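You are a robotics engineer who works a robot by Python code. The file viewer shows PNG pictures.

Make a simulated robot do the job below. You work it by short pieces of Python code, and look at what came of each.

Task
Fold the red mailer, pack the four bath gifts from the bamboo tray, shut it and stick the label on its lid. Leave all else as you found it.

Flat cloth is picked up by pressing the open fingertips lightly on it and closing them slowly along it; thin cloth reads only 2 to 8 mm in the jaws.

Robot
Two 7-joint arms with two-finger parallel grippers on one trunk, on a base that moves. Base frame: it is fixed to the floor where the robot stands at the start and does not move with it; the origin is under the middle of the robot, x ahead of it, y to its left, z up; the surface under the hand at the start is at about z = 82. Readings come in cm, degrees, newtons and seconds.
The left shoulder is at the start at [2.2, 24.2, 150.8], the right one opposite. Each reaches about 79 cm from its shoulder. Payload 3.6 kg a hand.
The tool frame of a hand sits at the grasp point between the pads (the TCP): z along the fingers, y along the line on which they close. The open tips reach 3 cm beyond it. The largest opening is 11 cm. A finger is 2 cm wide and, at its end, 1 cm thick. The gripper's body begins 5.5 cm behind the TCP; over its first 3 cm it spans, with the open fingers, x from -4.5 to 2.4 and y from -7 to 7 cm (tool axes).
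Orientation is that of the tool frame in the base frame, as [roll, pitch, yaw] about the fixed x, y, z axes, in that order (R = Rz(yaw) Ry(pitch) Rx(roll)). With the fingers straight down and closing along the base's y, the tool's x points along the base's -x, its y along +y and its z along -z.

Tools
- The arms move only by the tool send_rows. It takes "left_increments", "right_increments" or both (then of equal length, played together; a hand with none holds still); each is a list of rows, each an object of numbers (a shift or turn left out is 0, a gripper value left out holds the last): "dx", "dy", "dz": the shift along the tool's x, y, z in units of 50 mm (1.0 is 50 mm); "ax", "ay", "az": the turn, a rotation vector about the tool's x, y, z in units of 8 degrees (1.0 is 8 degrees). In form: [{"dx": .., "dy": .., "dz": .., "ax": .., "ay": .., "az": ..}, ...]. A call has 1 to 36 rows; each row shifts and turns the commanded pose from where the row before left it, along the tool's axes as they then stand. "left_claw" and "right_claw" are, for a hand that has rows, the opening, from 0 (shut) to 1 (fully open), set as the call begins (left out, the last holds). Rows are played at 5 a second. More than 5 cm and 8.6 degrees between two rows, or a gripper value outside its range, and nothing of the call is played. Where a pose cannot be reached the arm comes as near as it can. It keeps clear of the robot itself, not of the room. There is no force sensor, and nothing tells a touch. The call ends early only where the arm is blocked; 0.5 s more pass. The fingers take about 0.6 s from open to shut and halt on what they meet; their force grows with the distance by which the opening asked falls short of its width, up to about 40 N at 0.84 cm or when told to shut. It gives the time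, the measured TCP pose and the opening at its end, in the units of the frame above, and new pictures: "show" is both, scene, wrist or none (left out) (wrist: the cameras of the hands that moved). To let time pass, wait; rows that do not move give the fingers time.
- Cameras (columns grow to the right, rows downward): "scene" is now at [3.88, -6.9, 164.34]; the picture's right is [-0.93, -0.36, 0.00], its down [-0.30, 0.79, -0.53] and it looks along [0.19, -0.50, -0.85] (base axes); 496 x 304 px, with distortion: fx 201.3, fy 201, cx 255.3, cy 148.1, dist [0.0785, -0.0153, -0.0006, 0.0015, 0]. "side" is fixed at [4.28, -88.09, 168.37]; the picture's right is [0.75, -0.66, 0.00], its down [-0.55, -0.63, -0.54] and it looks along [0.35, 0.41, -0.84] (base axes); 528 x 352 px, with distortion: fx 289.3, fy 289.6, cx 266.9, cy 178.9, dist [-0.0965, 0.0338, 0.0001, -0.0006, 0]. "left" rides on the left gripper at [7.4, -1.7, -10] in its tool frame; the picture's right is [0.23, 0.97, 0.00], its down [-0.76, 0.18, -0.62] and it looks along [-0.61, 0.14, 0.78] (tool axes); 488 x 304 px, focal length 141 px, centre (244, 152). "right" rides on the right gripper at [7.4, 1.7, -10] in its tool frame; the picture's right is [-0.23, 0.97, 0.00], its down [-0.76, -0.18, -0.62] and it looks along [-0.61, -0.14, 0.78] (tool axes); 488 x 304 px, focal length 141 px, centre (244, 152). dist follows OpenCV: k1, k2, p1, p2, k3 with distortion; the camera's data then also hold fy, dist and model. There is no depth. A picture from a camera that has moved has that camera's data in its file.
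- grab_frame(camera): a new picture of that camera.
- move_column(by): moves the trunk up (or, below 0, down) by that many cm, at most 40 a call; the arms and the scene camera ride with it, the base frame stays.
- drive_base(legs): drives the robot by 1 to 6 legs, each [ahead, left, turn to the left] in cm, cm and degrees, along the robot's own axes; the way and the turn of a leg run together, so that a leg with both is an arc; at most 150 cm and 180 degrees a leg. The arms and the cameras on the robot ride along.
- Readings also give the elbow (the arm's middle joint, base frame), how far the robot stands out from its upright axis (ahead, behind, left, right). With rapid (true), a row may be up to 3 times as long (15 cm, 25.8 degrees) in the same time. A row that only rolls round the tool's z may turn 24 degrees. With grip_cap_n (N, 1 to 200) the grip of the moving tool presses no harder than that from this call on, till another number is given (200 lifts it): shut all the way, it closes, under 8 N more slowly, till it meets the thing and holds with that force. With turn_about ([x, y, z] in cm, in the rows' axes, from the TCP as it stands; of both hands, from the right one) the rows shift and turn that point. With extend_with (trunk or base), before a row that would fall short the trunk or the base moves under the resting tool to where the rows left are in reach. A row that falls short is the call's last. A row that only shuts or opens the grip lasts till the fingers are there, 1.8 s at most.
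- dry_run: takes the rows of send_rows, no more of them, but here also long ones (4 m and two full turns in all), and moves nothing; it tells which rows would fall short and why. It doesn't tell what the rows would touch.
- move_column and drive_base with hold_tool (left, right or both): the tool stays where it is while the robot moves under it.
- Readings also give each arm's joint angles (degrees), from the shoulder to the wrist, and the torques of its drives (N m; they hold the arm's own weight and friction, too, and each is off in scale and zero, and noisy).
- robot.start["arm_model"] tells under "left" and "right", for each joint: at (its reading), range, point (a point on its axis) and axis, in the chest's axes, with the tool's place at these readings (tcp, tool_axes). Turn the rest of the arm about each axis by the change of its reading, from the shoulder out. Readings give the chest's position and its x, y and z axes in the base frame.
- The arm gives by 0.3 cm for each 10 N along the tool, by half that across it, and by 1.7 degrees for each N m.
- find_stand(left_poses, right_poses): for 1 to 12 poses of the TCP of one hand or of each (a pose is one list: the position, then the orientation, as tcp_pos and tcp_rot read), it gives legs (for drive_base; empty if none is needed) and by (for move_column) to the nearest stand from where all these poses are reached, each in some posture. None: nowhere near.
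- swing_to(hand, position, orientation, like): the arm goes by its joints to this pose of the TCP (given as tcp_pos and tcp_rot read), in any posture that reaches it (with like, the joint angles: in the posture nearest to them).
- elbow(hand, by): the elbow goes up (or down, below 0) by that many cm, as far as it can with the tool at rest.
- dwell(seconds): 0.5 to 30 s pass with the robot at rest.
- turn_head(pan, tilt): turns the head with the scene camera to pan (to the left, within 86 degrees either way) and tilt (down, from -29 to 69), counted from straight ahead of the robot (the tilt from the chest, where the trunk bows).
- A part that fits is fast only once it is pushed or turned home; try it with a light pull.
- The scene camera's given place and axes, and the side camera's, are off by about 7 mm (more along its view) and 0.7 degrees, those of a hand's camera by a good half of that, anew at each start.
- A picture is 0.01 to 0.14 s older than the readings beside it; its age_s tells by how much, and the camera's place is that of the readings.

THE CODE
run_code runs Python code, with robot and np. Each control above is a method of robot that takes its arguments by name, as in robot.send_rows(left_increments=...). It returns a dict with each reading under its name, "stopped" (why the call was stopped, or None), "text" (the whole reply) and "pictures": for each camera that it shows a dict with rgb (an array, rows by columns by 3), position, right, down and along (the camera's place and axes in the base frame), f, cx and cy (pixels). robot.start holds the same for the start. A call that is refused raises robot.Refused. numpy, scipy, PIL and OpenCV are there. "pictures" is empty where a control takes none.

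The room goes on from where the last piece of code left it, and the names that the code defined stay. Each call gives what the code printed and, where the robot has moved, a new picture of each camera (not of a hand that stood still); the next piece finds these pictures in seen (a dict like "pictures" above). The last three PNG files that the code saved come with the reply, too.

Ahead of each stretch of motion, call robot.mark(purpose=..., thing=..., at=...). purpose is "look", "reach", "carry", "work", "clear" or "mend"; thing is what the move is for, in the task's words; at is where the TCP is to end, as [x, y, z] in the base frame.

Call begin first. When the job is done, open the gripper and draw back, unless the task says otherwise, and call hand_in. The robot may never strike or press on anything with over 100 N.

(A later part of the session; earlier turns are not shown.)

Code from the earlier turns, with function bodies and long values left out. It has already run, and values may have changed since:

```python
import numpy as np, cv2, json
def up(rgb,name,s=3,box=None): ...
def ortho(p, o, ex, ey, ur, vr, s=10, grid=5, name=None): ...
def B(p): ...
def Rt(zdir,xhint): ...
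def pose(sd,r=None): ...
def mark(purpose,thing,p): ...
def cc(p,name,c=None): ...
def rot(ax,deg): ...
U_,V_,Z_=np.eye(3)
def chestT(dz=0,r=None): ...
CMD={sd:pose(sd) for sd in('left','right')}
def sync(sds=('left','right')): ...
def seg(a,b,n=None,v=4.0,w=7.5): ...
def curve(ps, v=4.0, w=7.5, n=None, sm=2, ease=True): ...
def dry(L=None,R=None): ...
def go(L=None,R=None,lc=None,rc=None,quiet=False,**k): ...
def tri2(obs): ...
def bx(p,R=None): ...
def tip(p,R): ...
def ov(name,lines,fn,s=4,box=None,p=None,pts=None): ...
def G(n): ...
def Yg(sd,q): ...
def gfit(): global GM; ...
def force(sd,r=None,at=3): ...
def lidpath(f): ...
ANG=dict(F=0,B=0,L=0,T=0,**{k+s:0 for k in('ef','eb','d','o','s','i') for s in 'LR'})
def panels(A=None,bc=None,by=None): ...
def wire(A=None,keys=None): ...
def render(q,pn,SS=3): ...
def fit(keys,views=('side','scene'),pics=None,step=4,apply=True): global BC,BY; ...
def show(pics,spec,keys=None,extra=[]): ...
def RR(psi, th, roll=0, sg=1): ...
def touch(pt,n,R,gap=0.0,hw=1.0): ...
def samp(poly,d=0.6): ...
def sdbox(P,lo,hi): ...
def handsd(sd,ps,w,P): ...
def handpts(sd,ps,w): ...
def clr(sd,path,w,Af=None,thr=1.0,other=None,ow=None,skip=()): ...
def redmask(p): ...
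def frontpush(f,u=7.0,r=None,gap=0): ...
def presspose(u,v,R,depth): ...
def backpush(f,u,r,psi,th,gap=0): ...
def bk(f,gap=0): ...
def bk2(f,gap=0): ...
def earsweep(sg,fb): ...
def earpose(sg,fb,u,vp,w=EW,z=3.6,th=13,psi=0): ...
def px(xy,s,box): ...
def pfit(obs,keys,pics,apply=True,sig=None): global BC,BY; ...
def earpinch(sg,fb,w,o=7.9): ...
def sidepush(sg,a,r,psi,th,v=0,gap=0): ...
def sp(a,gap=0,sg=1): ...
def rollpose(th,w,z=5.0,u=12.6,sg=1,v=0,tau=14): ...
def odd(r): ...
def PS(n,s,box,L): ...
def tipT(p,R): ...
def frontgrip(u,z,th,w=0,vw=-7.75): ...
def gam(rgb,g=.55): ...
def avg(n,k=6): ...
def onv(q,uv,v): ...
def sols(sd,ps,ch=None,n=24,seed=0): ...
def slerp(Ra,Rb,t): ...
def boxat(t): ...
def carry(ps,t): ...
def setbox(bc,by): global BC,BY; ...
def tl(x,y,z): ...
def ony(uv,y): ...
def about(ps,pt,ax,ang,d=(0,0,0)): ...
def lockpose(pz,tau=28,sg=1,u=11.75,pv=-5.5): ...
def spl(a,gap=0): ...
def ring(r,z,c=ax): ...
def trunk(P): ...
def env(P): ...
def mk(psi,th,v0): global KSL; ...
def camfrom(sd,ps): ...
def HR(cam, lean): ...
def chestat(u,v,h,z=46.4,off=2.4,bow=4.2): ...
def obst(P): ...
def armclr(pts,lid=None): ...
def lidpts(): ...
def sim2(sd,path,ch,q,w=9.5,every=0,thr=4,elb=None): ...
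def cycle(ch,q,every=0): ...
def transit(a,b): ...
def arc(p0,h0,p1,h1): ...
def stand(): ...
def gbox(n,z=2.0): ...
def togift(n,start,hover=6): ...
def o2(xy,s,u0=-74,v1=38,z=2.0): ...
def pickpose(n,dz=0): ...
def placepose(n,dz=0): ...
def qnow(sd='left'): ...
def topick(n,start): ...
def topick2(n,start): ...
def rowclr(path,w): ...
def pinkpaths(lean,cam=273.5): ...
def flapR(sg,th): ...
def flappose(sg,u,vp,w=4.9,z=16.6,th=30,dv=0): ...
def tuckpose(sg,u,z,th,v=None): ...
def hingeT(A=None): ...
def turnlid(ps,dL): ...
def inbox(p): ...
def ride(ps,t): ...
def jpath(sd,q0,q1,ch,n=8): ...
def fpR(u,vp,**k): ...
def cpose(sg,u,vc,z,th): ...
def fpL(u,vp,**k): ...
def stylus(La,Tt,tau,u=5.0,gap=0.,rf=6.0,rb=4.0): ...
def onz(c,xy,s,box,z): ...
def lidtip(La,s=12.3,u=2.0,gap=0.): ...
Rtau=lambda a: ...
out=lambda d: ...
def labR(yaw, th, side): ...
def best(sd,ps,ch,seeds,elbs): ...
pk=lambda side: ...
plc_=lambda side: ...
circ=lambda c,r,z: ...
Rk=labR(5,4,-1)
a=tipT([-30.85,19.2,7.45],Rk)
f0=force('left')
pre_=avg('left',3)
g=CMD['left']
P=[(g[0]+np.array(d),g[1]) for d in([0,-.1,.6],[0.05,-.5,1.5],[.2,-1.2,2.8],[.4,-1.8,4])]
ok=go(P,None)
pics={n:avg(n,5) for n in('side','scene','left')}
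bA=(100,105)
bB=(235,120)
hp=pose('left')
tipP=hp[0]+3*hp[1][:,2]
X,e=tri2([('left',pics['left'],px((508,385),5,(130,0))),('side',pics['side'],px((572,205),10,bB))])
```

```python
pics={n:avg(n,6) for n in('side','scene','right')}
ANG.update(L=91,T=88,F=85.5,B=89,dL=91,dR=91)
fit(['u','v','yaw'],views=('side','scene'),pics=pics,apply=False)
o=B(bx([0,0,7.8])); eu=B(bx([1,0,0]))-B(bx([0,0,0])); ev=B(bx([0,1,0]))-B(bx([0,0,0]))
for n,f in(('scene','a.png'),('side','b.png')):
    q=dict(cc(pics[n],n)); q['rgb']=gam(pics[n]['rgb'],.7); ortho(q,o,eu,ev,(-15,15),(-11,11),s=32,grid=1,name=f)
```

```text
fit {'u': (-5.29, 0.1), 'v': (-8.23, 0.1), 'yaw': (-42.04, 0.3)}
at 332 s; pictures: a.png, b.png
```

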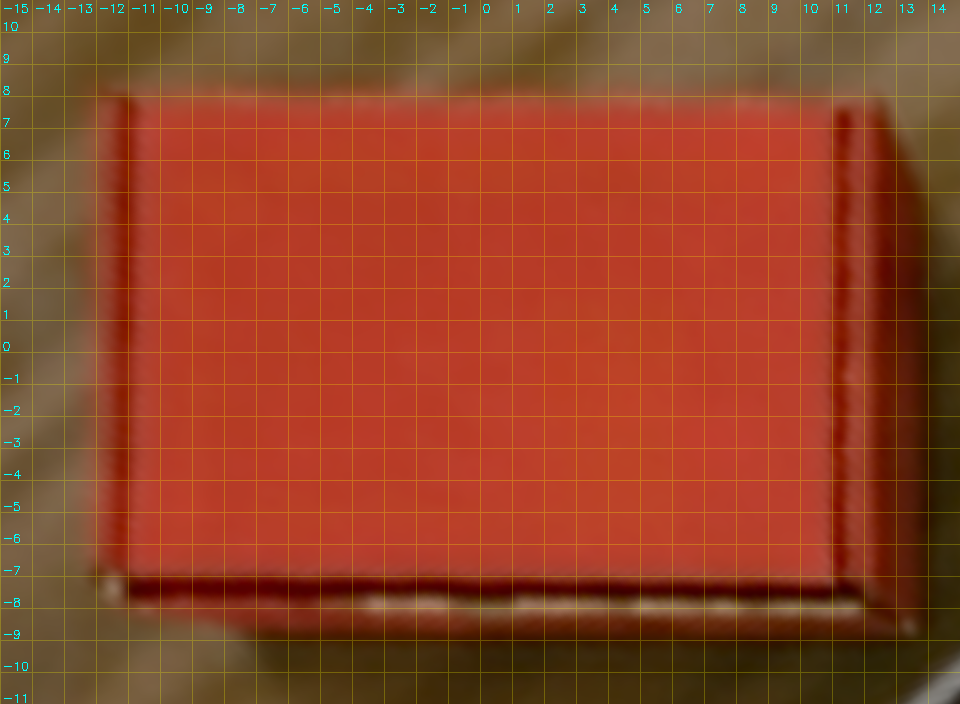

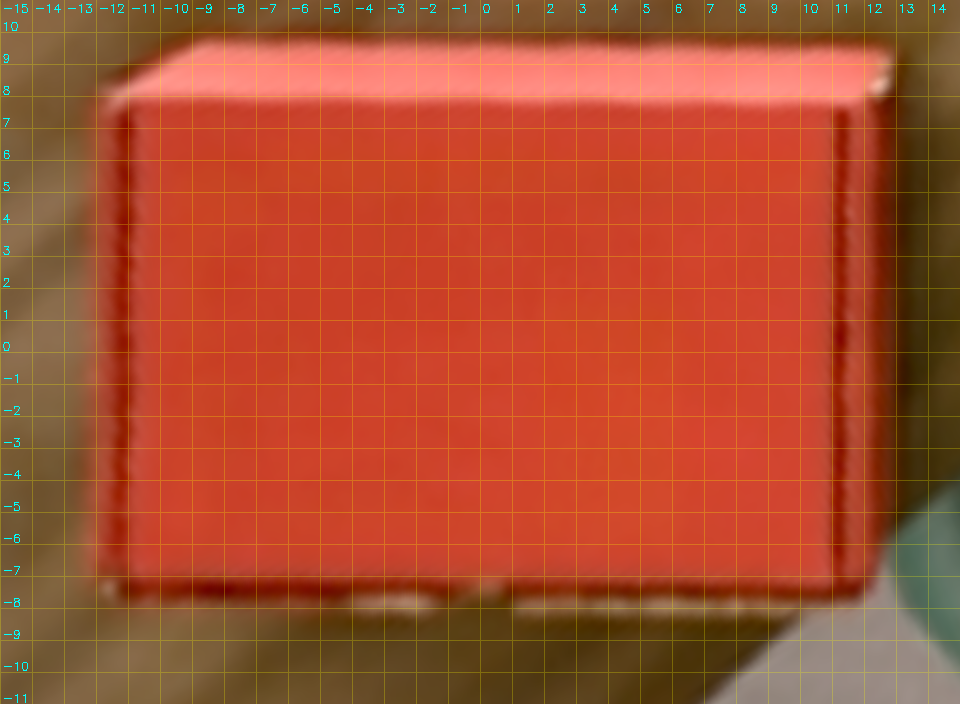

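```python
BY=-42.5; LIDP=lidpts()
hov=tip([2.05,-2.65,12.0],labR(5,4,-1)); fin=tip([2.05,-3.05,9.15],labR(5,12,-1))
g=CMD['left']
P=curve([g,(g[0]+[4.5,-1.5,6.5],slerp(g[1],hov[1],.1)),(hov[0]+[-5,3,7],slerp(g[1],hov[1],.85)),(hov[0]+[-.5,0,2.5],hov[1]),hov],v=4.2,w=7)
print(len(P)); q=sim2('left',P+seg(hov,fin,3),chestT(),qnow(),0,every=2); print([tuple(map(float,r)) for r in rowclr(P,0)])
print([np.round(inbox(p+3*R[:,2]+R@np.array([-.8,-2.2,9.0])),1).tolist() for p,R in P])
dry(P+seg(hov,fin,3),None)
```

```text
12
  0 [-29.  14.  13.] q [  58.   49. -113.   76.  -16.  -83.   78.] e 0.0 elb [-41. -16.  38.] wr [-28.  -5.  15.]
  2 [-25.  10.  18.] q [  61.   55. -114.   95.  -17.  -87.   71.] e 0.0 elb [-43. -17.  40.] wr [-26.  -9.  19.]
  4 [-21.   3.  19.] q [  60.   58. -117.  108.  -23.  -92.   69.] e 0.0 elb [-45. -18.  41.] wr [-24. -15.  20.]
  6 [-17.  -3.  19.] q [  58.   58. -121.  117.  -29.  -96.   67.] e 0.0 elb [-45. -19.  40.] wr [-24. -21.  20.]
  8 [-13. -10.  19.] q [  54.   54. -126.  122.  -36.  -99.   63.] e 0.0 elb [-44. -19.  38.] wr [-22. -27.  20.]
  10 [ -8. -14.  14.] q [  49.   44. -127.  113.  -39. -100.   64.] e 0.0 elb [-39. -18.  34.] wr [-20. -29.  16.]
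  12 [ -8. -14.  12.] q [  47.   41. -127.  109.  -38.  -98.   65.] e 0.0 elb [-38. -19.  33.] wr [-19. -29.  14.]
  14 [ -8. -15.  10.] q [  48.   41. -128.  109.  -34.  -95.   63.] e 0.0 elb [-38. -18.  33.] wr [-19. -29.  14.]
  worst {'card': (3.4, 0), 'disp': (15.7, 0), 'blind': (38.1, 0), 'table': (8.8, 0), 'box': (4.7, 0), 'hcard': (3.4, 2), 'hdisp': (2.7, 0), 'hblind': (21.8, 0), 'hbox': (0.6, 14), '-e': (-0.0, 14), 'j4': (22.5, 8)}
[(0.0, 4.3, 4.7), (1.0, 4.6, 5.7), (2.0, 3.4, 6.7), (3.0, 3.6, 5.5), (4.0, 4.6, 5.1), (5.0, 6.4, 5.0), (6.0, 8.6, 5.2), (7.0, 10.9, 5.4), (8.0, 13.3, 5.7), (9.0, 15.3, 5.0), (10.0, 16.6, 3.4), (11.0, 16.6, 3.0)]
[[-40.6, 9.6, 10.0], [-37.7, 10.5, 12.8], [-33.5, 10.5, 14.3], [-29.0, 10.0, 15.0], [-24.5, 9.3, 15.4], [-20.0, 8.4, 15.6], [-15.4, 7.5, 15.7], [-10.7, 6.5, 15.7], [-6.0, 5.7, 15.3], [-1.6, 5.4, 13.9], [1.6, 5.9, 11.1], [2.1, 6.2, 9.2]]
dry: every row is in reach
at 332 s; pictures: scene, side
```

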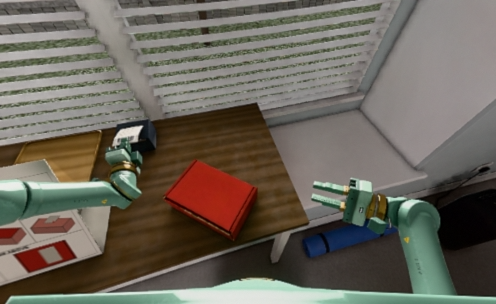

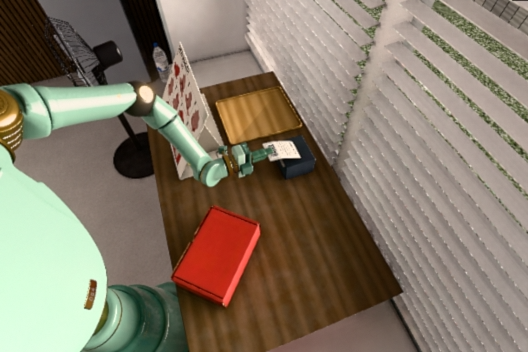

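```python
hov=tip([2.05,-2.65,12.8],labR(5,4,-1))
P=curve([g,(g[0]+[4.5,-1.5,6.5],slerp(g[1],hov[1],.1)),(hov[0]+[-5,3,6],slerp(g[1],hov[1],.85)),(hov[0]+[-.5,0,2.2],hov[1]),hov],v=3.6,w=7)
mark('carry','label',fin[0])
ok=go(P,None)
pics={n:avg(n,6) for n in('side','scene','left','right')}
up(gam(pics['scene']['rgb'],.7),'a.png',9,(155,145,265,245)); up(gam(pics['side']['rgb'],.7),'b.png',9,(165,200,275,310)); up(gam(pics['left']['rgb'],.7),'c.png',4,(100,0,340,200))
```

```text
left t 334.9 p [ -7.52 -14.35  13.23] err [ 0.2  -0.01 -0.01] rerr [ 0.36 -0.02  0.4 ] w 0.0 elb [-39. -19.  33.] q [  45.   43. -124.  111.  -41.  -98.   63.] tq [ 6.18  3.21  2.71  4.49 -0.63 -0.63 -0.03]
right t 334.9 p [ 24.83 -20.72  14.56] err [-0.03  0.01  0.  ] rerr [-0.  -0.  -0.1] w 3.42 elb [ 26. -57.  21.] q [-10.   8.  14. 100. 119. -96.  52.] tq [4.82 2.91 1.43 5.59 1.04 0.45 0.  ]
at 335 s; pictures: scene, left, side, a.png, b.png, c.png
```

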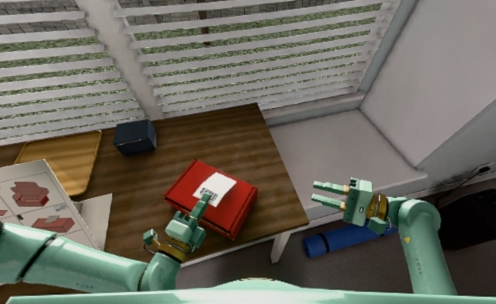

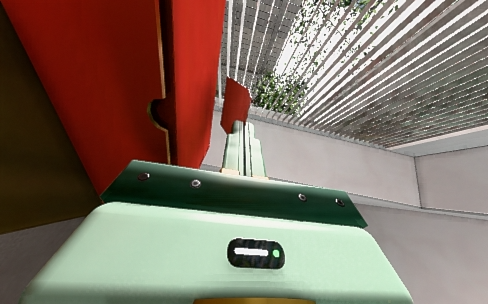

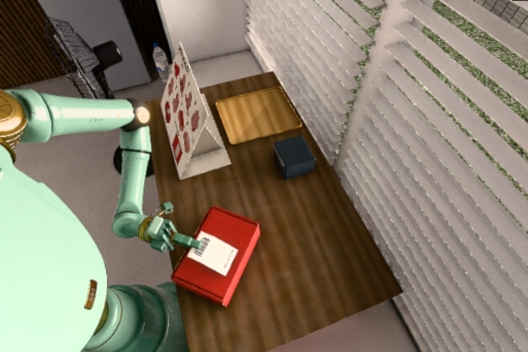

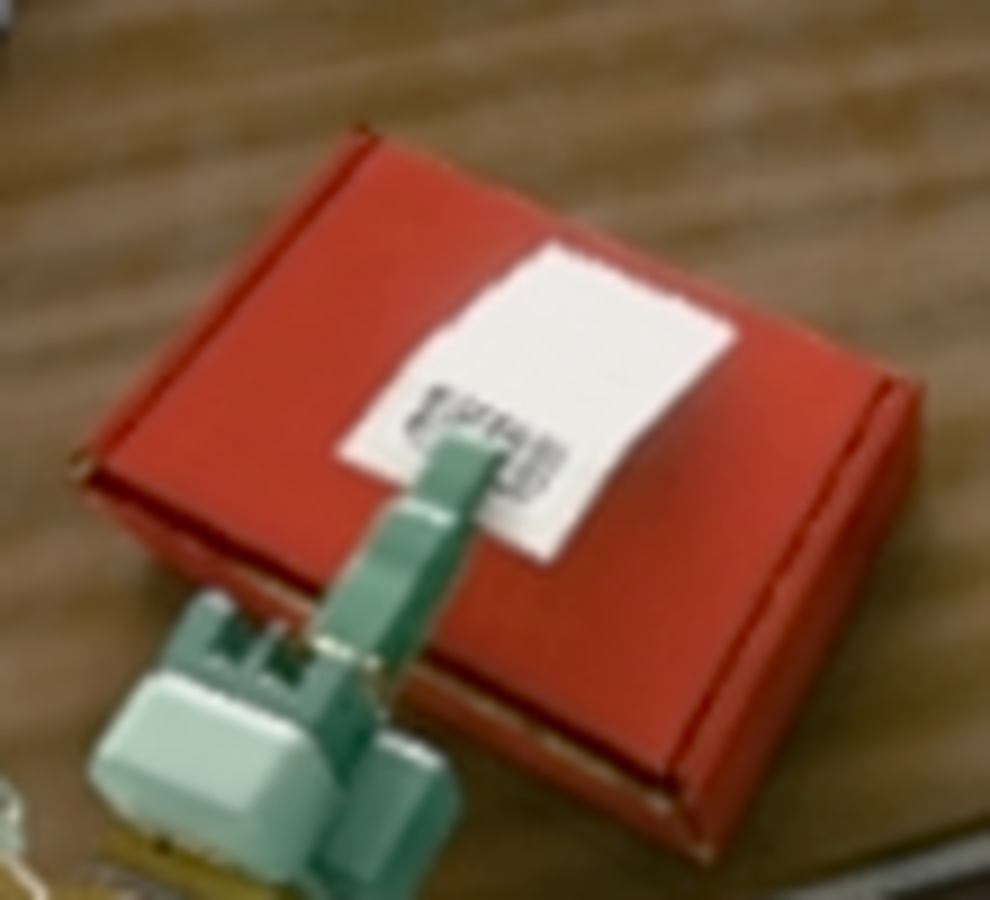

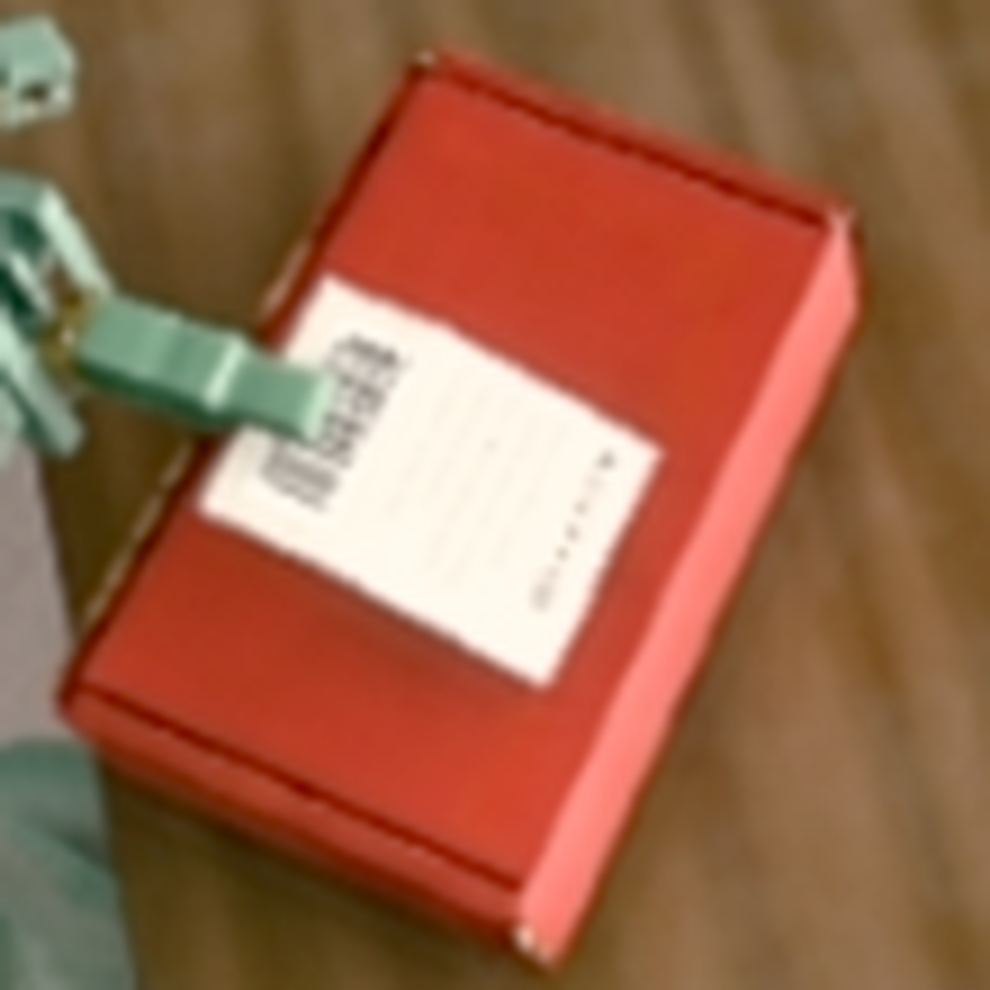

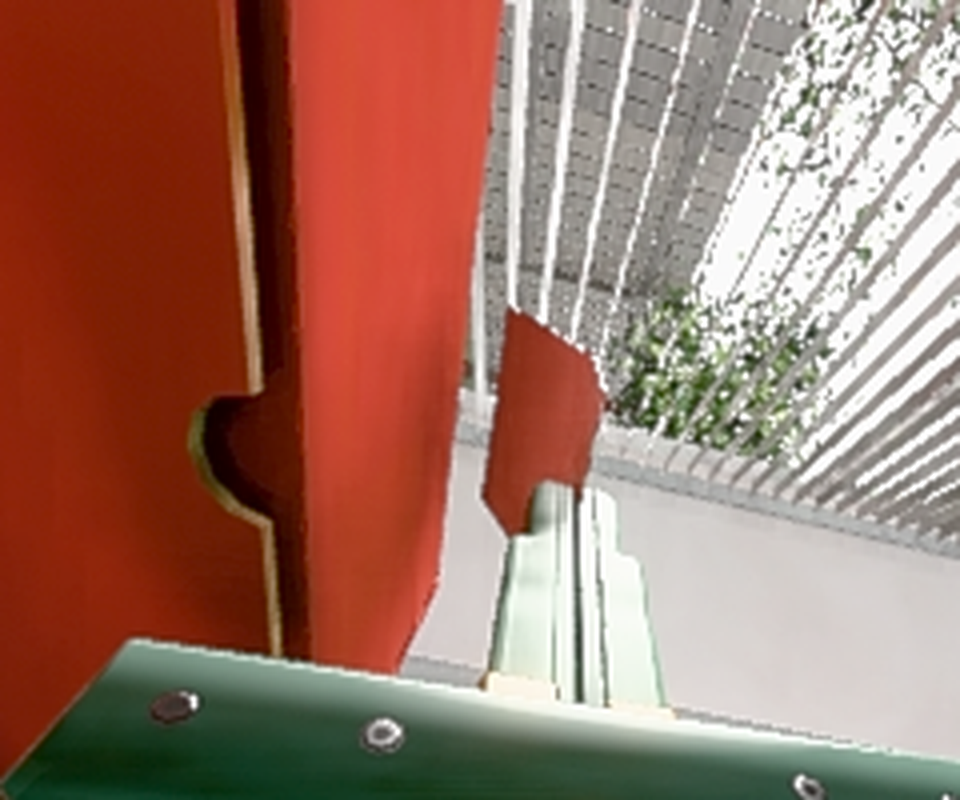

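```python
bA=(155,145); bB=(165,200)
for k,(a_,b_) in {'farL':((553,240),(665,453)),'farR':((740,328),(545,692)),'nearR':((550,565),(197,510)),'nearL':((335,455),(329,273)),'lidBL':((380,140),(820,228)),'lidBR':((878,380),(520,885)),'lidFR':((663,775),(82,682)),'lidFL':((103,463),(432,80))}.items():
    X,e=tri2([('scene',pics['scene'],px(a_,9,bA)),('side',pics['side'],px(b_,9,bB))]); print(k,np.round(inbox(X),2),np.round(np.abs(e).max(),1))
print(inbox(pose('left')[0]+3*pose('left')[1][:,2]))
```

```text
farL [-1.68  6.35  9.36] 0.0
farR [6.22 6.23 9.51] 0.1
nearR [ 6.16 -4.64 12.81] 0.2
nearL [-1.8  -4.67 12.8 ] 0.3
lidBL [-10.63   7.57   8.32] 0.3
lidBR [11.02  7.55  7.48] 0.5
lidFR [11.14 -7.19  7.64] 0.0
lidFL [-11.    -6.94   7.67] 0.2
[ 2.19 -2.52 12.81]
at 335 s; pictures: none, as the robot has not moved
```

```python
lay=[tip([2.0,v,z],labR(5,t,-1)) for v,z,t in((-2.75,12.0,4),(-2.77,11.2,4),(-3.1,10.3,7),(-3.3,9.6,10),(-3.4,9.15,12))]
Rp=Rt([0,0,-1],[0,-1,0]); LT=7.82
def pat(v,dz): return tip([2.17,v,LT+dz],Rp)
sync(['right']); g=CMD['right']; hv=pat(5.1,2.0)
PR=curve([g,(np.array([12.,-13,20]),slerp(g[1],hv[1],.55)),pat(5.1,7),hv],v=4.2,w=8); print(len(PR))
PL=lay+[lay[-1]]*(len(PR)-len(lay))
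pats=[pat(v,-.4) for v in(5.1,3.1,1.1,-.9,-2.9,-4.6)]
sim2('right',PR+pats,chestT(),qnow('right'),4,every=3); clr('right',PR+pats[:3],4,thr=-9,other=PL,ow=0)
dry(PL+[lay[-1]]*3,PR+pats[:3]); dry(None,PR+pats)
```

```text
12
  0 [ 24. -20.  15.] q [ -9.   8.  12. 104. 113. -95.  56.] e 0.0 elb [ 25. -57.  21.] wr [ 38. -31.  20.]
  3 [ 17. -16.  18.] q [   0.    6.   -5.  117.   84. -103.   85.] e 0.0 elb [ 25. -52.  21.] wr [ 29. -24.  30.]
  6 [  9. -12.  19.] q [  18.   -2.  -25.  110.   72. -127.  114.] e 0.0 elb [ 22. -42.  22.] wr [ 17. -17.  36.]
  9 [ 1. -7. 18.] q [  34.  -18.  -37.   78.   63. -139.  126.] e 0.0 elb [ 15. -33.  28.] wr [ 3. -8. 37.]
  12 [-1. -6. 11.] q [  40.  -20.  -47.   56.   54. -116.  115.] e 0.0 elb [ 15. -31.  30.] wr [-1. -6. 30.]
  15 [ -5. -11.  11.] q [  32.  -22.  -50.   64.   52. -122.  123.] e 0.0 elb [ 13. -34.  28.] wr [ -5. -11.  30.]
  17 [ -7. -13.  11.] q [  29.  -23.  -53.   67.   52. -125.  128.] e 0.0 elb [ 12. -35.  27.] wr [ -7. -13.  30.]
  worst {'card': (27.7, 17), 'disp': (32.4, 12), 'blind': (39.5, 10), 'table': (20.6, 0), 'box': (16.0, 17), 'hcard': (24.6, 17), 'hdisp': (26.7, 13), 'hblind': (39.1, 12), 'hbox': (-0.0, 17), '-e': (-0.0, 17), 'j4': (27.1, 4)}
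dry: every row is in reach
dry: every row is in reach
at 335 s; pictures: scene, side
```

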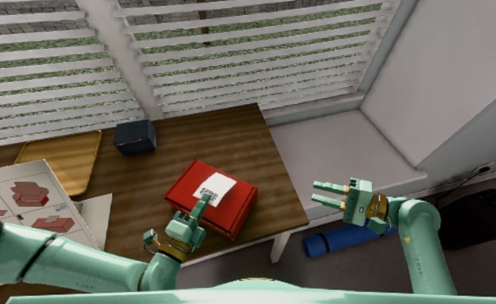

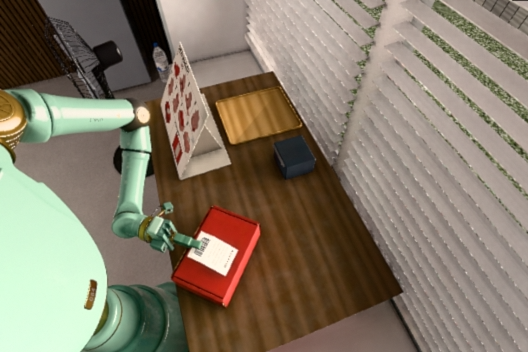

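```python
mark('carry','label',lay[-1][0])
ok=go(PL,PR,rc=4.0/11); print(force('left'),force('right'))
pics={n:avg(n,5) for n in('side','scene','left','right')}
TGT=np.array([bx([2.17+i*4,.27+j*5.9,LT]) for i,j in((1,1),(-1,1),(-1,-1),(1,-1),(1,1))])
ov('right',[TGT],'a.png',4,(130,0,370,200),pics['right']); up(gam(pics['left']['rgb'],.7),'b.png',6,(180,20,320,180)); ov('scene',[TGT],'c.png',9,(155,145,265,245),pics['scene'])
```

```text
left t 337.9 p [ -8.13 -14.81   9.86] err [ 0.1  -0.   -0.14] rerr [-0.06 -0.08  0.1 ] w 0.0 elb [-39. -19.  33.] q [  46.   43. -125.  110.  -37.  -92.   61.] tq [ 6.68  2.87  2.94  4.03 -0.67 -0.69 -0.01]
right t 337.9 p [-0.69 -6.39 13.  ] err [-0.11 -0.06 -0.05] rerr [-0.07 -0.07  0.1 ] w 4.04 elb [ 16. -30.  31.] q [  44.  -17.  -52.   60.   64. -121.  122.] tq [12.37 -6.92  2.78  5.14  0.05  0.11 -0.1 ]
[ 0.81 -0.1  -1.97] [ 0.49 -0.42  0.77]
at 338 s; pictures: scene, right, left, side, a.png, b.png, c.png
```

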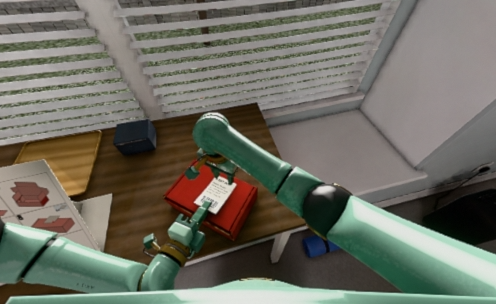

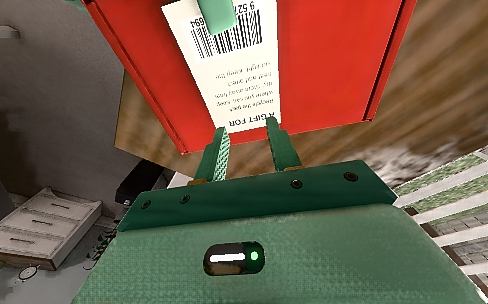

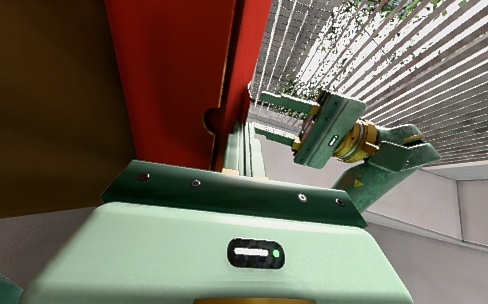

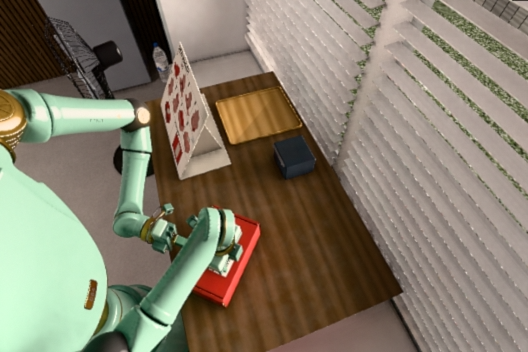

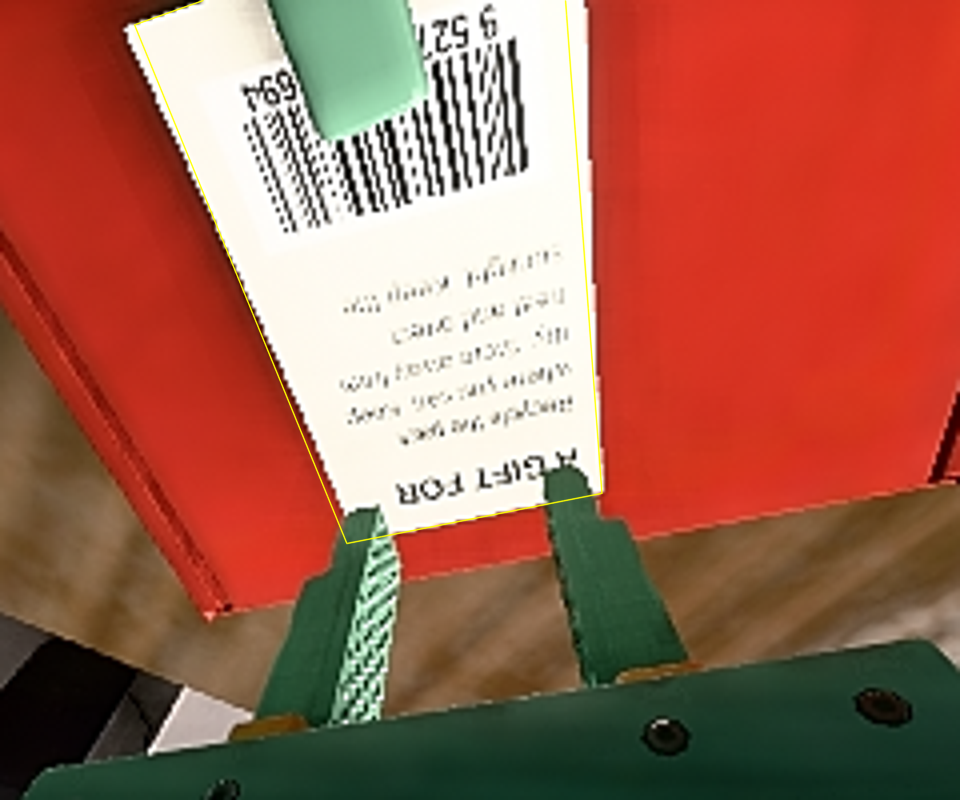

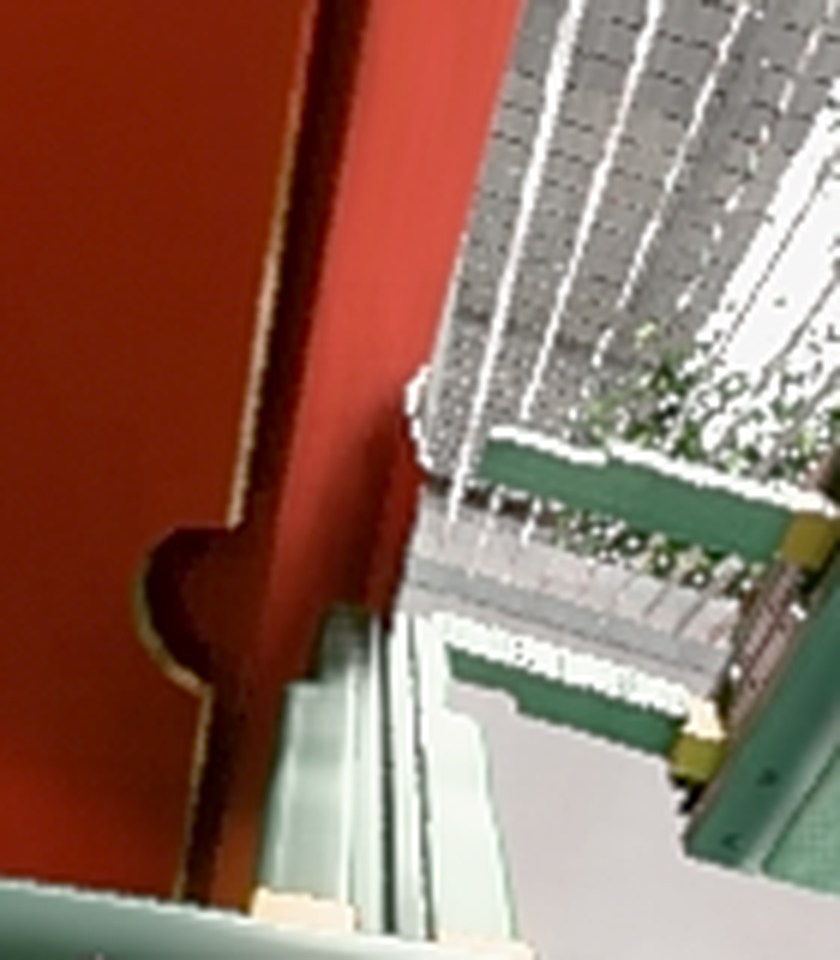

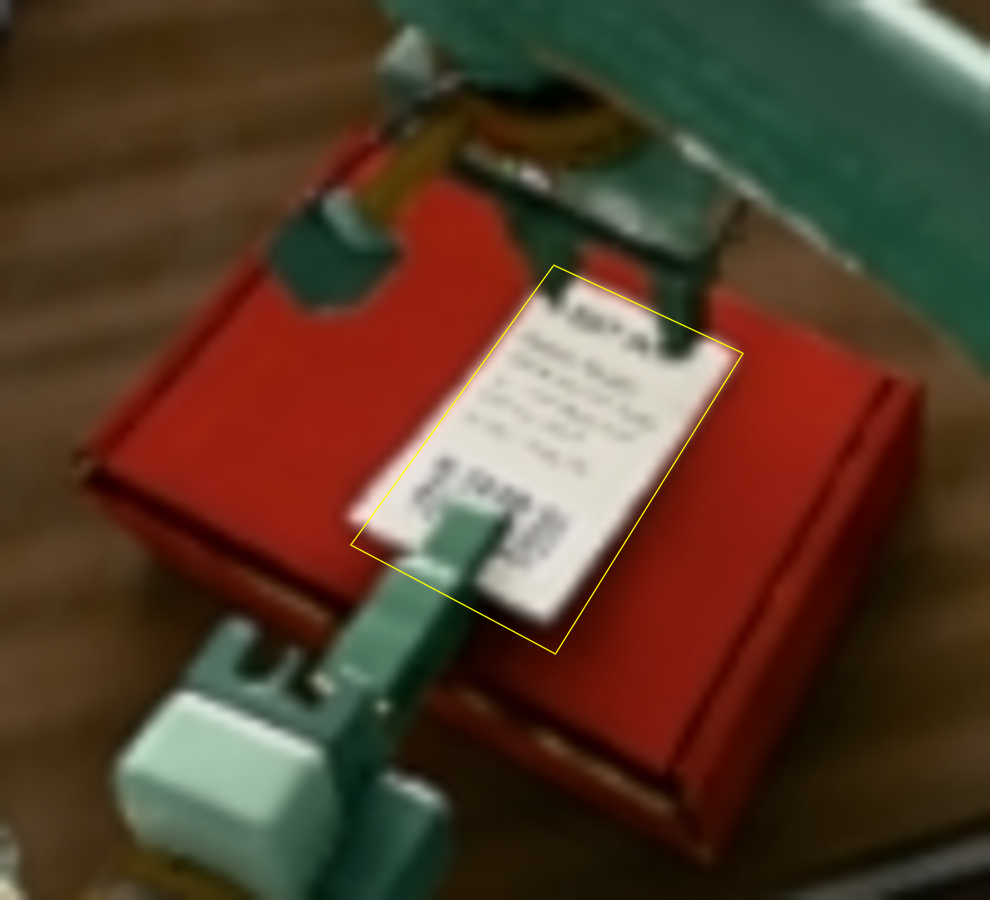

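```python
mark('work','label',pat(5.1,-.4)[0])
ok=go(None,[pat(5.1,.5),pat(5.1,-.45)],quiet=True); f=force('right'); print(f,inbox(pose('right')[0]+3*pose('right')[1][:,2]))
if ok and 4<f[2]<25:
    R12=labR(5,12,-1)
    PL=[tip([2.0,-3.45,9.5],R12),tip([2.1,-5.2,9.55],R12),tip([2.2,-7.5,9.9],R12),tip([1.5,-10,11.5],R12),tip([0,-11.5,14],R12)]
    if dry(PL,None):
        mark('clear','label',PL[-1][0])
        ok=go(PL,None,lc=.9/11); print(force('right'))
pics={n:avg(n,4) for n in('side','scene','left','right')}
ov('right',[TGT],'a.png',4,(130,0,370,200),pics['right']); up(gam(pics['left']['rgb'],.7),'b.png',6,(160,20,320,180)); ov('scene',[TGT],'c.png',9,(155,145,265,245),pics['scene'])
```

```text
[ 0.9  -2.26 12.32] [2.19 5.01 7.88]
dry: every row is in reach
left t 340.0 p [-14.89 -19.41  14.95] err [0.28 0.02 0.1 ] rerr [-0.04  0.28  0.1 ] w 0.99 elb [-46. -23.  36.] q [  41.   59. -126.  124.  -49.  -92.   57.] tq [ 3.6   4.87  1.98  4.53 -0.73 -0.74  0.02]
right t 340.0 p [-0.91 -6.4  11.16] err [-0.33 -0.07  0.56] rerr [-0.08  0.21  0.2 ] w 4.01 elb [ 16. -30.  31.] q [  43.  -18.  -54.   56.   61. -115.  118.] tq [ 9.03 -2.89  1.77  1.9  -0.57 -0.71 -0.02]
[-3.45  0.79  9.12]
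at 340 s; pictures: scene, right, left, side, a.png, b.png, c.png
```

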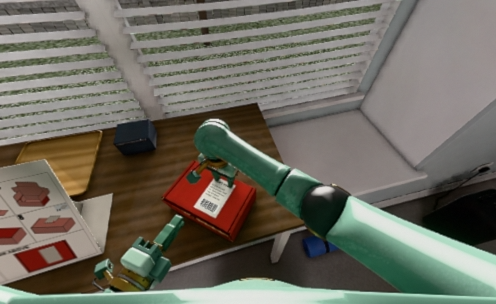

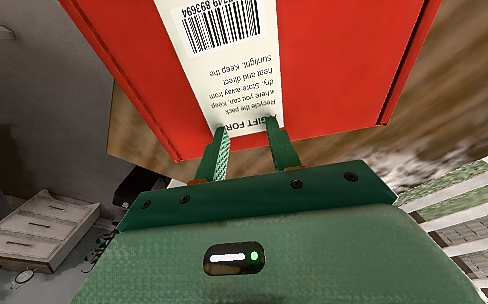

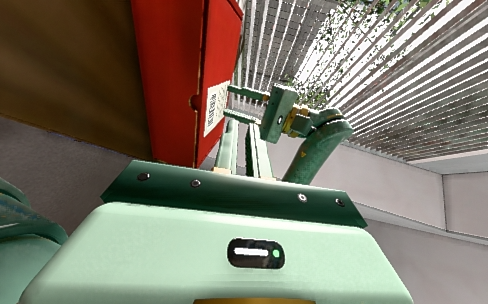

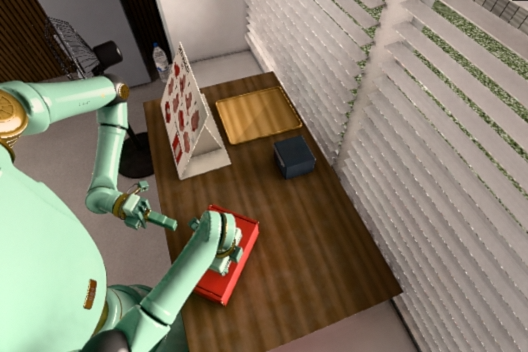

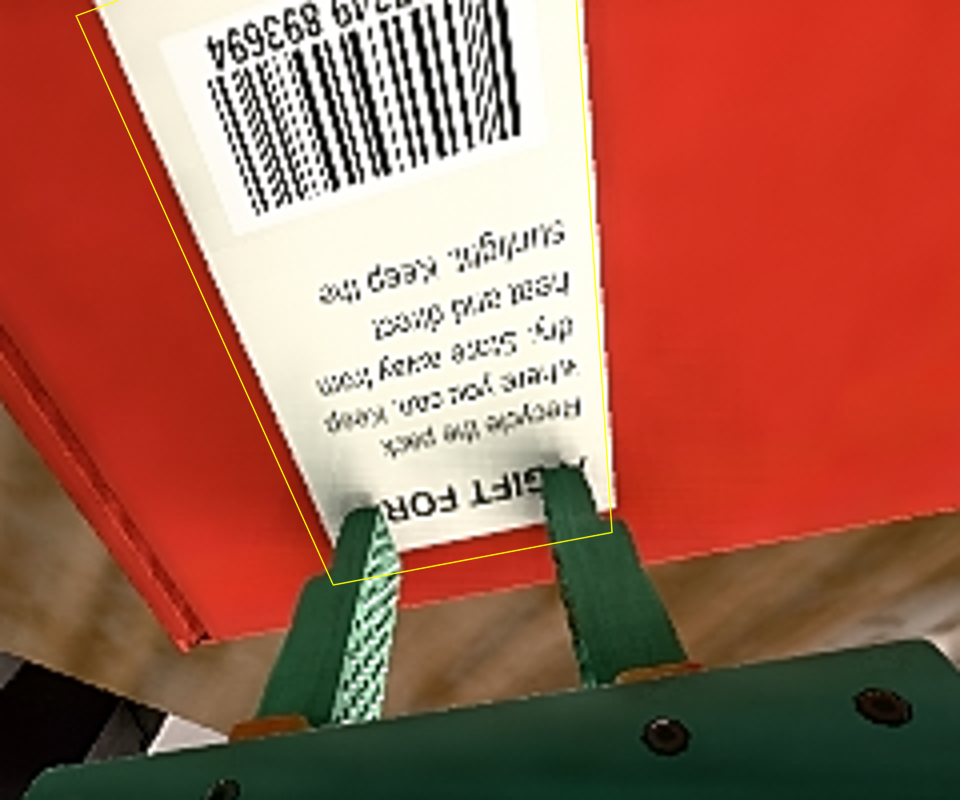

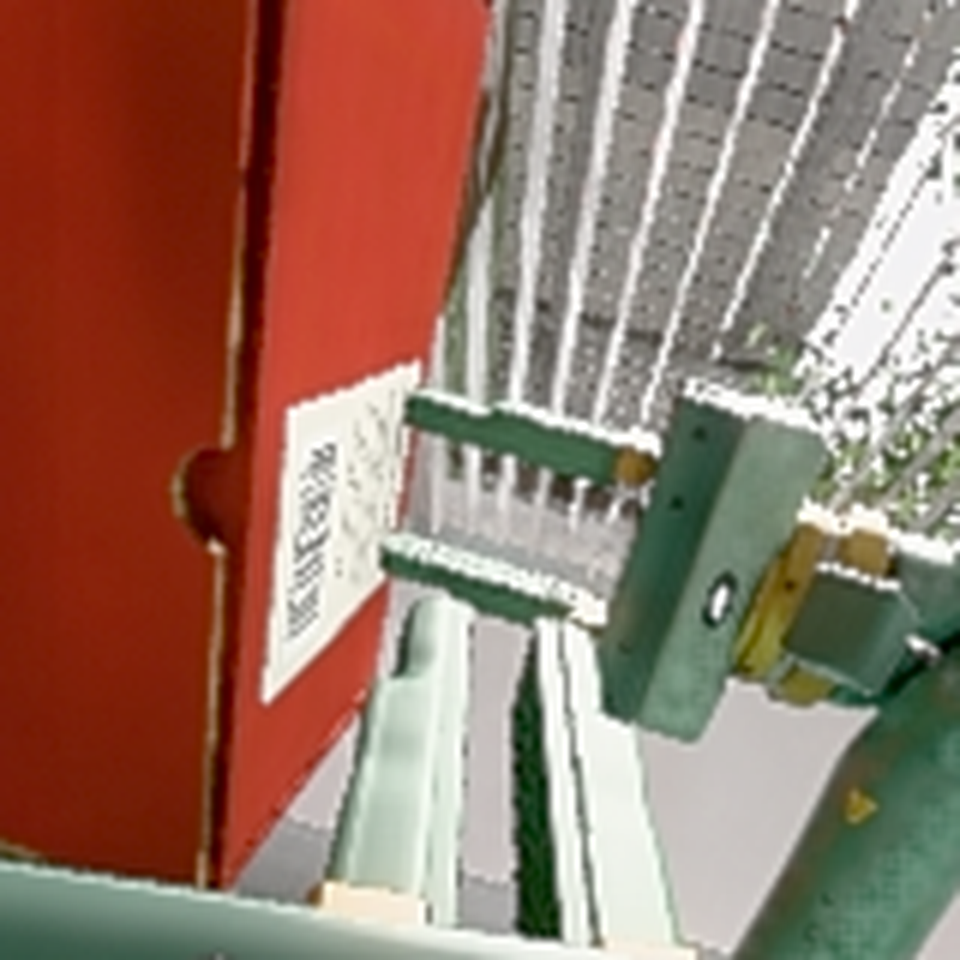

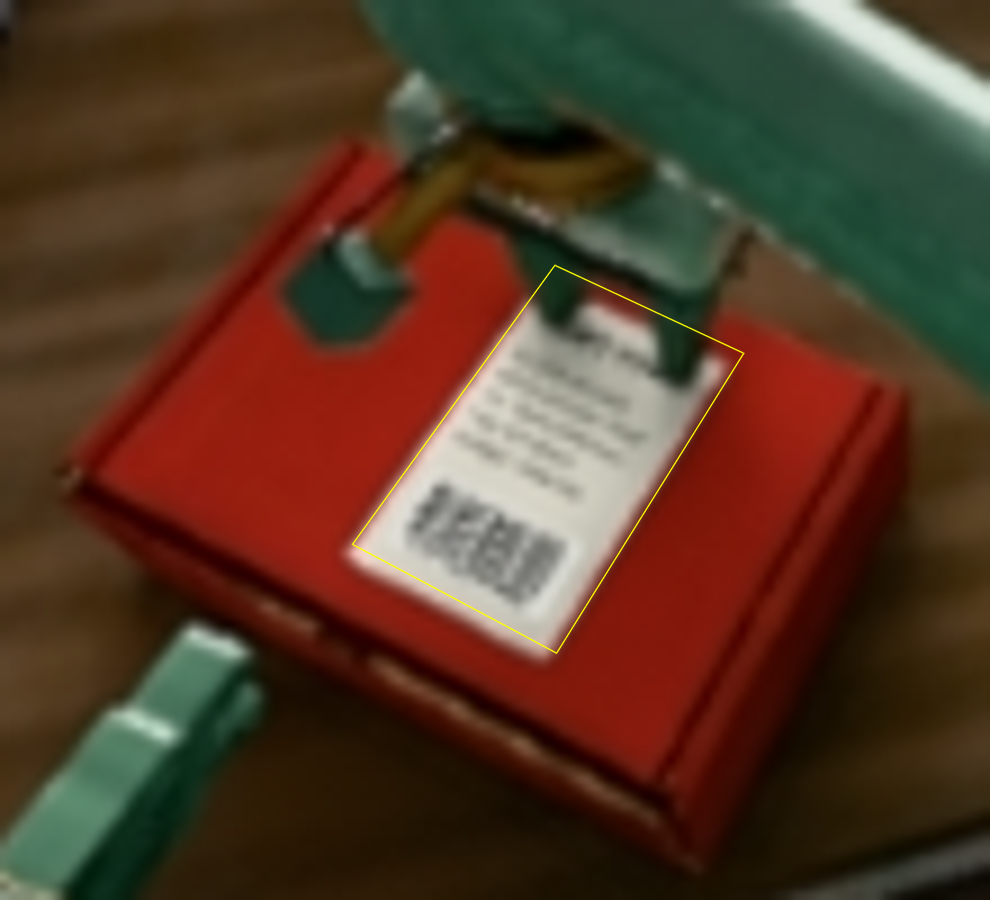

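```python
def pat(v,dz): return tip([2.05,v,LT+dz],Rp)
PR=[]; last=5.1
for v in (3.05,1.05,-.95,-2.95,-4.95):
    PR+=[pat(last,.9),pat(v,.9),pat(v,-.45),pat(v,-.45)]; last=v
if dry(None,PR):
    mark('work','label',PR[-1][0])
    ok=go(None,PR); print(force('right'),inbox(pose('right')[0]+3*pose('right')[1][:,2]))
pics={n:avg(n,4) for n in('side','scene','left','right')}
up(gam(pics['right']['rgb'],.8),'a.png',4,(110,20,390,220)); up(gam(pics['left']['rgb'],.7),'b.png',6,(160,20,320,180))
```

```text
dry: every row is in reach
left t 344.2 p [-14.89 -19.39  14.94] err [0.29 0.03 0.09] rerr [0.2 0.1 0.1] w 0.99 elb [-46. -23.  36.] q [  41.   59. -126.  124.  -49.  -92.   57.] tq [ 3.83  4.61  1.9   4.45 -0.64 -0.67  0.01]
right t 344.2 p [ -7.49 -13.79  10.85] err [-0.03 -0.13  0.25] rerr [ 0.22 -0.06  0.1 ] w 4.01 elb [ 16. -30.  30.] q [  43.  -17.  -74.   67.   73. -116.  139.] tq [ 8.45 -5.52  2.75  3.48  0.02 -0.14  0.07]
[-0.8   1.09  5.2 ] [ 2.11 -5.06  7.62]
at 344 s; pictures: scene, right, side, a.png, b.png
```

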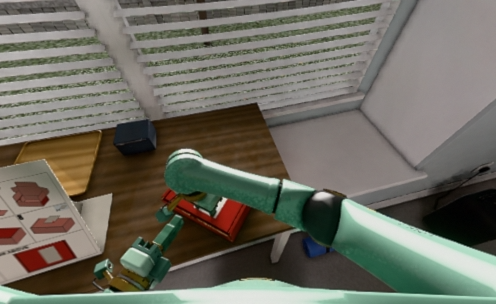

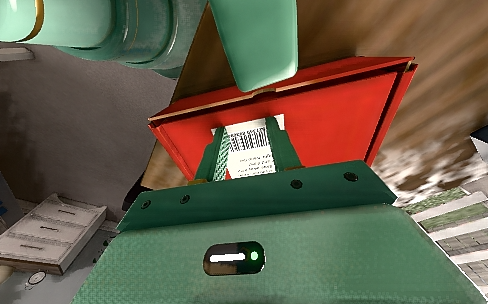

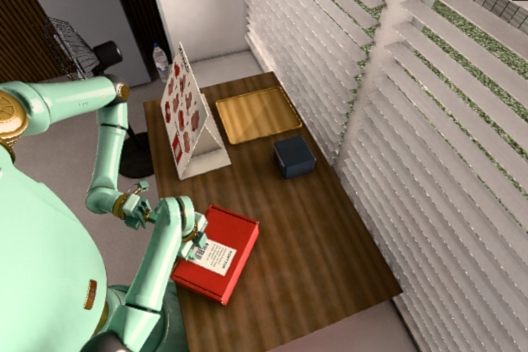

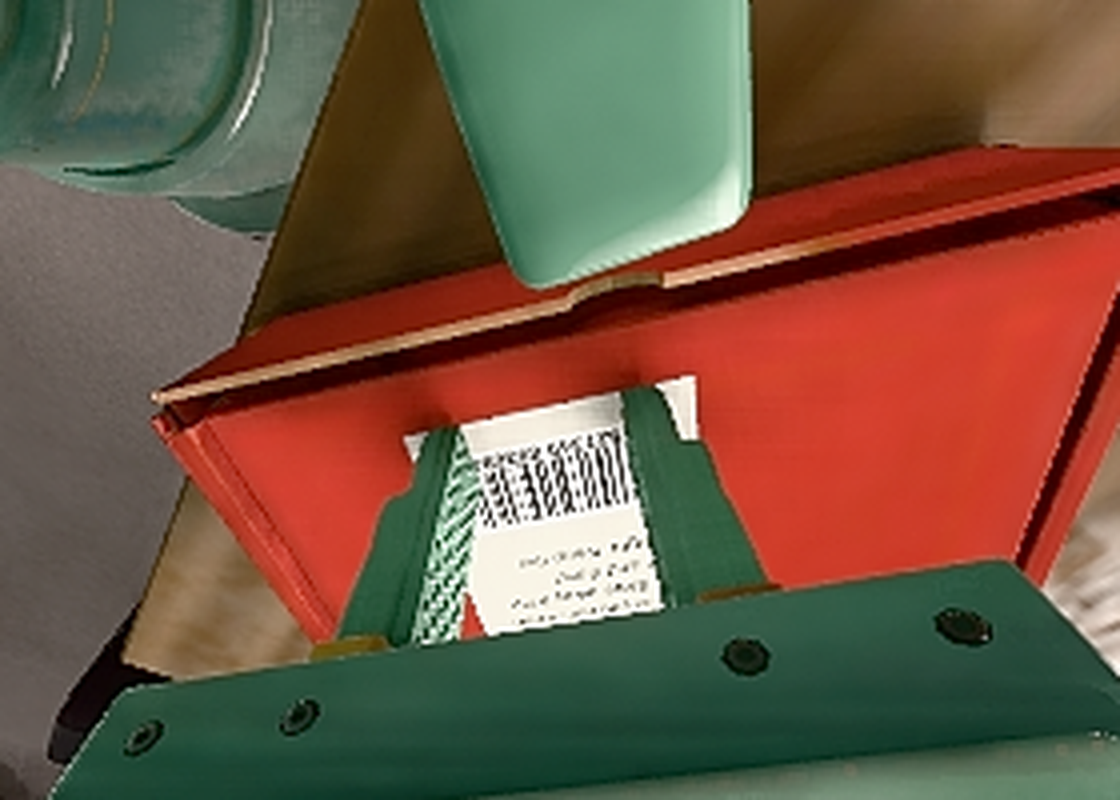

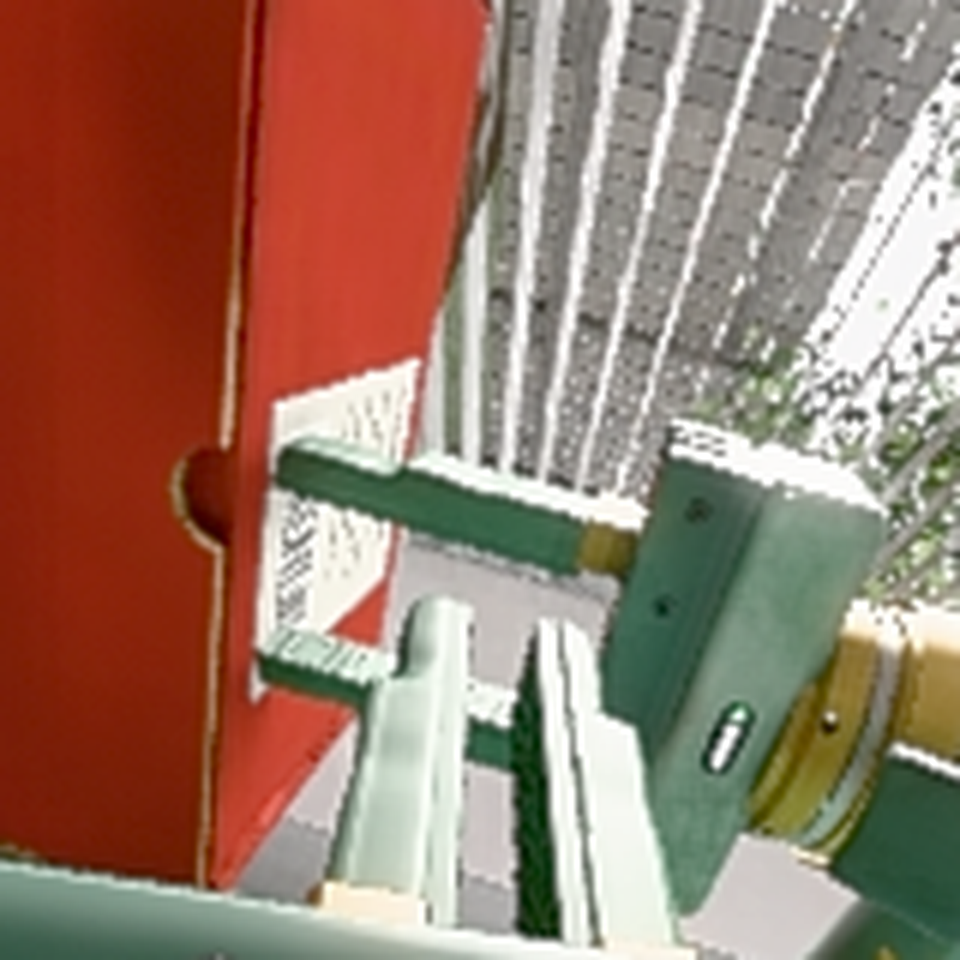

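```python
mark('work','label',pat(-.6,-.7)[0])
ok=go(None,[pat(-4.95,-.8)],quiet=True); f=force('right'); print(f,inbox(pose('right')[0]+3*pose('right')[1][:,2]))
PR=[]; last=-4.95
for v,d in ((-2.7,-.75),(-.4,-.7)):
    PR+=[pat(last,.7),pat(v,.7),pat(v,d),pat(v,d)]; last=v
if ok and f[2]<25:
    ok=go(None,PR,quiet=True); print(force('right'),inbox(pose('right')[0]+3*pose('right')[1][:,2]))
    g=CMD['right']; Rl=rot(Z_,BY)@rot(V_,25)@rot(Z_,-BY)@g[1]
    PR=curve([g,(g[0]+[0,0,6],g[1]),(np.array([14.,-24,22]),Rl)],v=4.2,w=8)
    if ok and dry(None,PR):
        mark('clear','label',PR[-1][0]); ok=go(None,PR,rc=8/11)
pics={n:avg(n,6) for n in('side','scene','left','right')}
o=B(bx([0,0,7.75])); eu=B(bx([1,0,0]))-B(bx([0,0,0])); ev=B(bx([0,1,0]))-B(bx([0,0,0]))
for n,f in(('scene','a.png'),('side','b.png')):
    q=dict(cc(pics[n],n)); q['rgb']=gam(pics[n]['rgb'],.8); ortho(q,o,eu,ev,(-15,15),(-11,11),s=32,grid=1,name=f)
up(gam(pics['left']['rgb'],.7),'c.png',5,(120,0,300,190))
```

```text
[0.76 0.23 9.59] [ 2.18 -5.14  7.53]
[2.51 1.55 9.17] [ 1.88 -0.44  7.5 ]
dry: every row is in reach
left t 349.1 p [-14.89 -19.35  14.92] err [0.28 0.07 0.07] rerr [0.2 0.1 0.1] w 0.99 elb [-46. -23.  36.] q [  41.   59. -126.  124.  -49.  -92.   57.] tq [ 3.93  4.8   1.81  4.74 -0.67 -0.66 -0.02]
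right t 349.1 p [ 13.9  -24.05  22.  ] err [-0.1  -0.05  0.  ] rerr [-0.06 -0.22  0.1 ] w 8.03 elb [ 42. -45.  28.] q [  26.   37.  -52.  140.   79. -112.  136.] tq [ 7.35  2.34  4.46  4.25 -0.09  0.33  0.03]
at 349 s; pictures: scene, right, side, a.png, b.png, c.png
```

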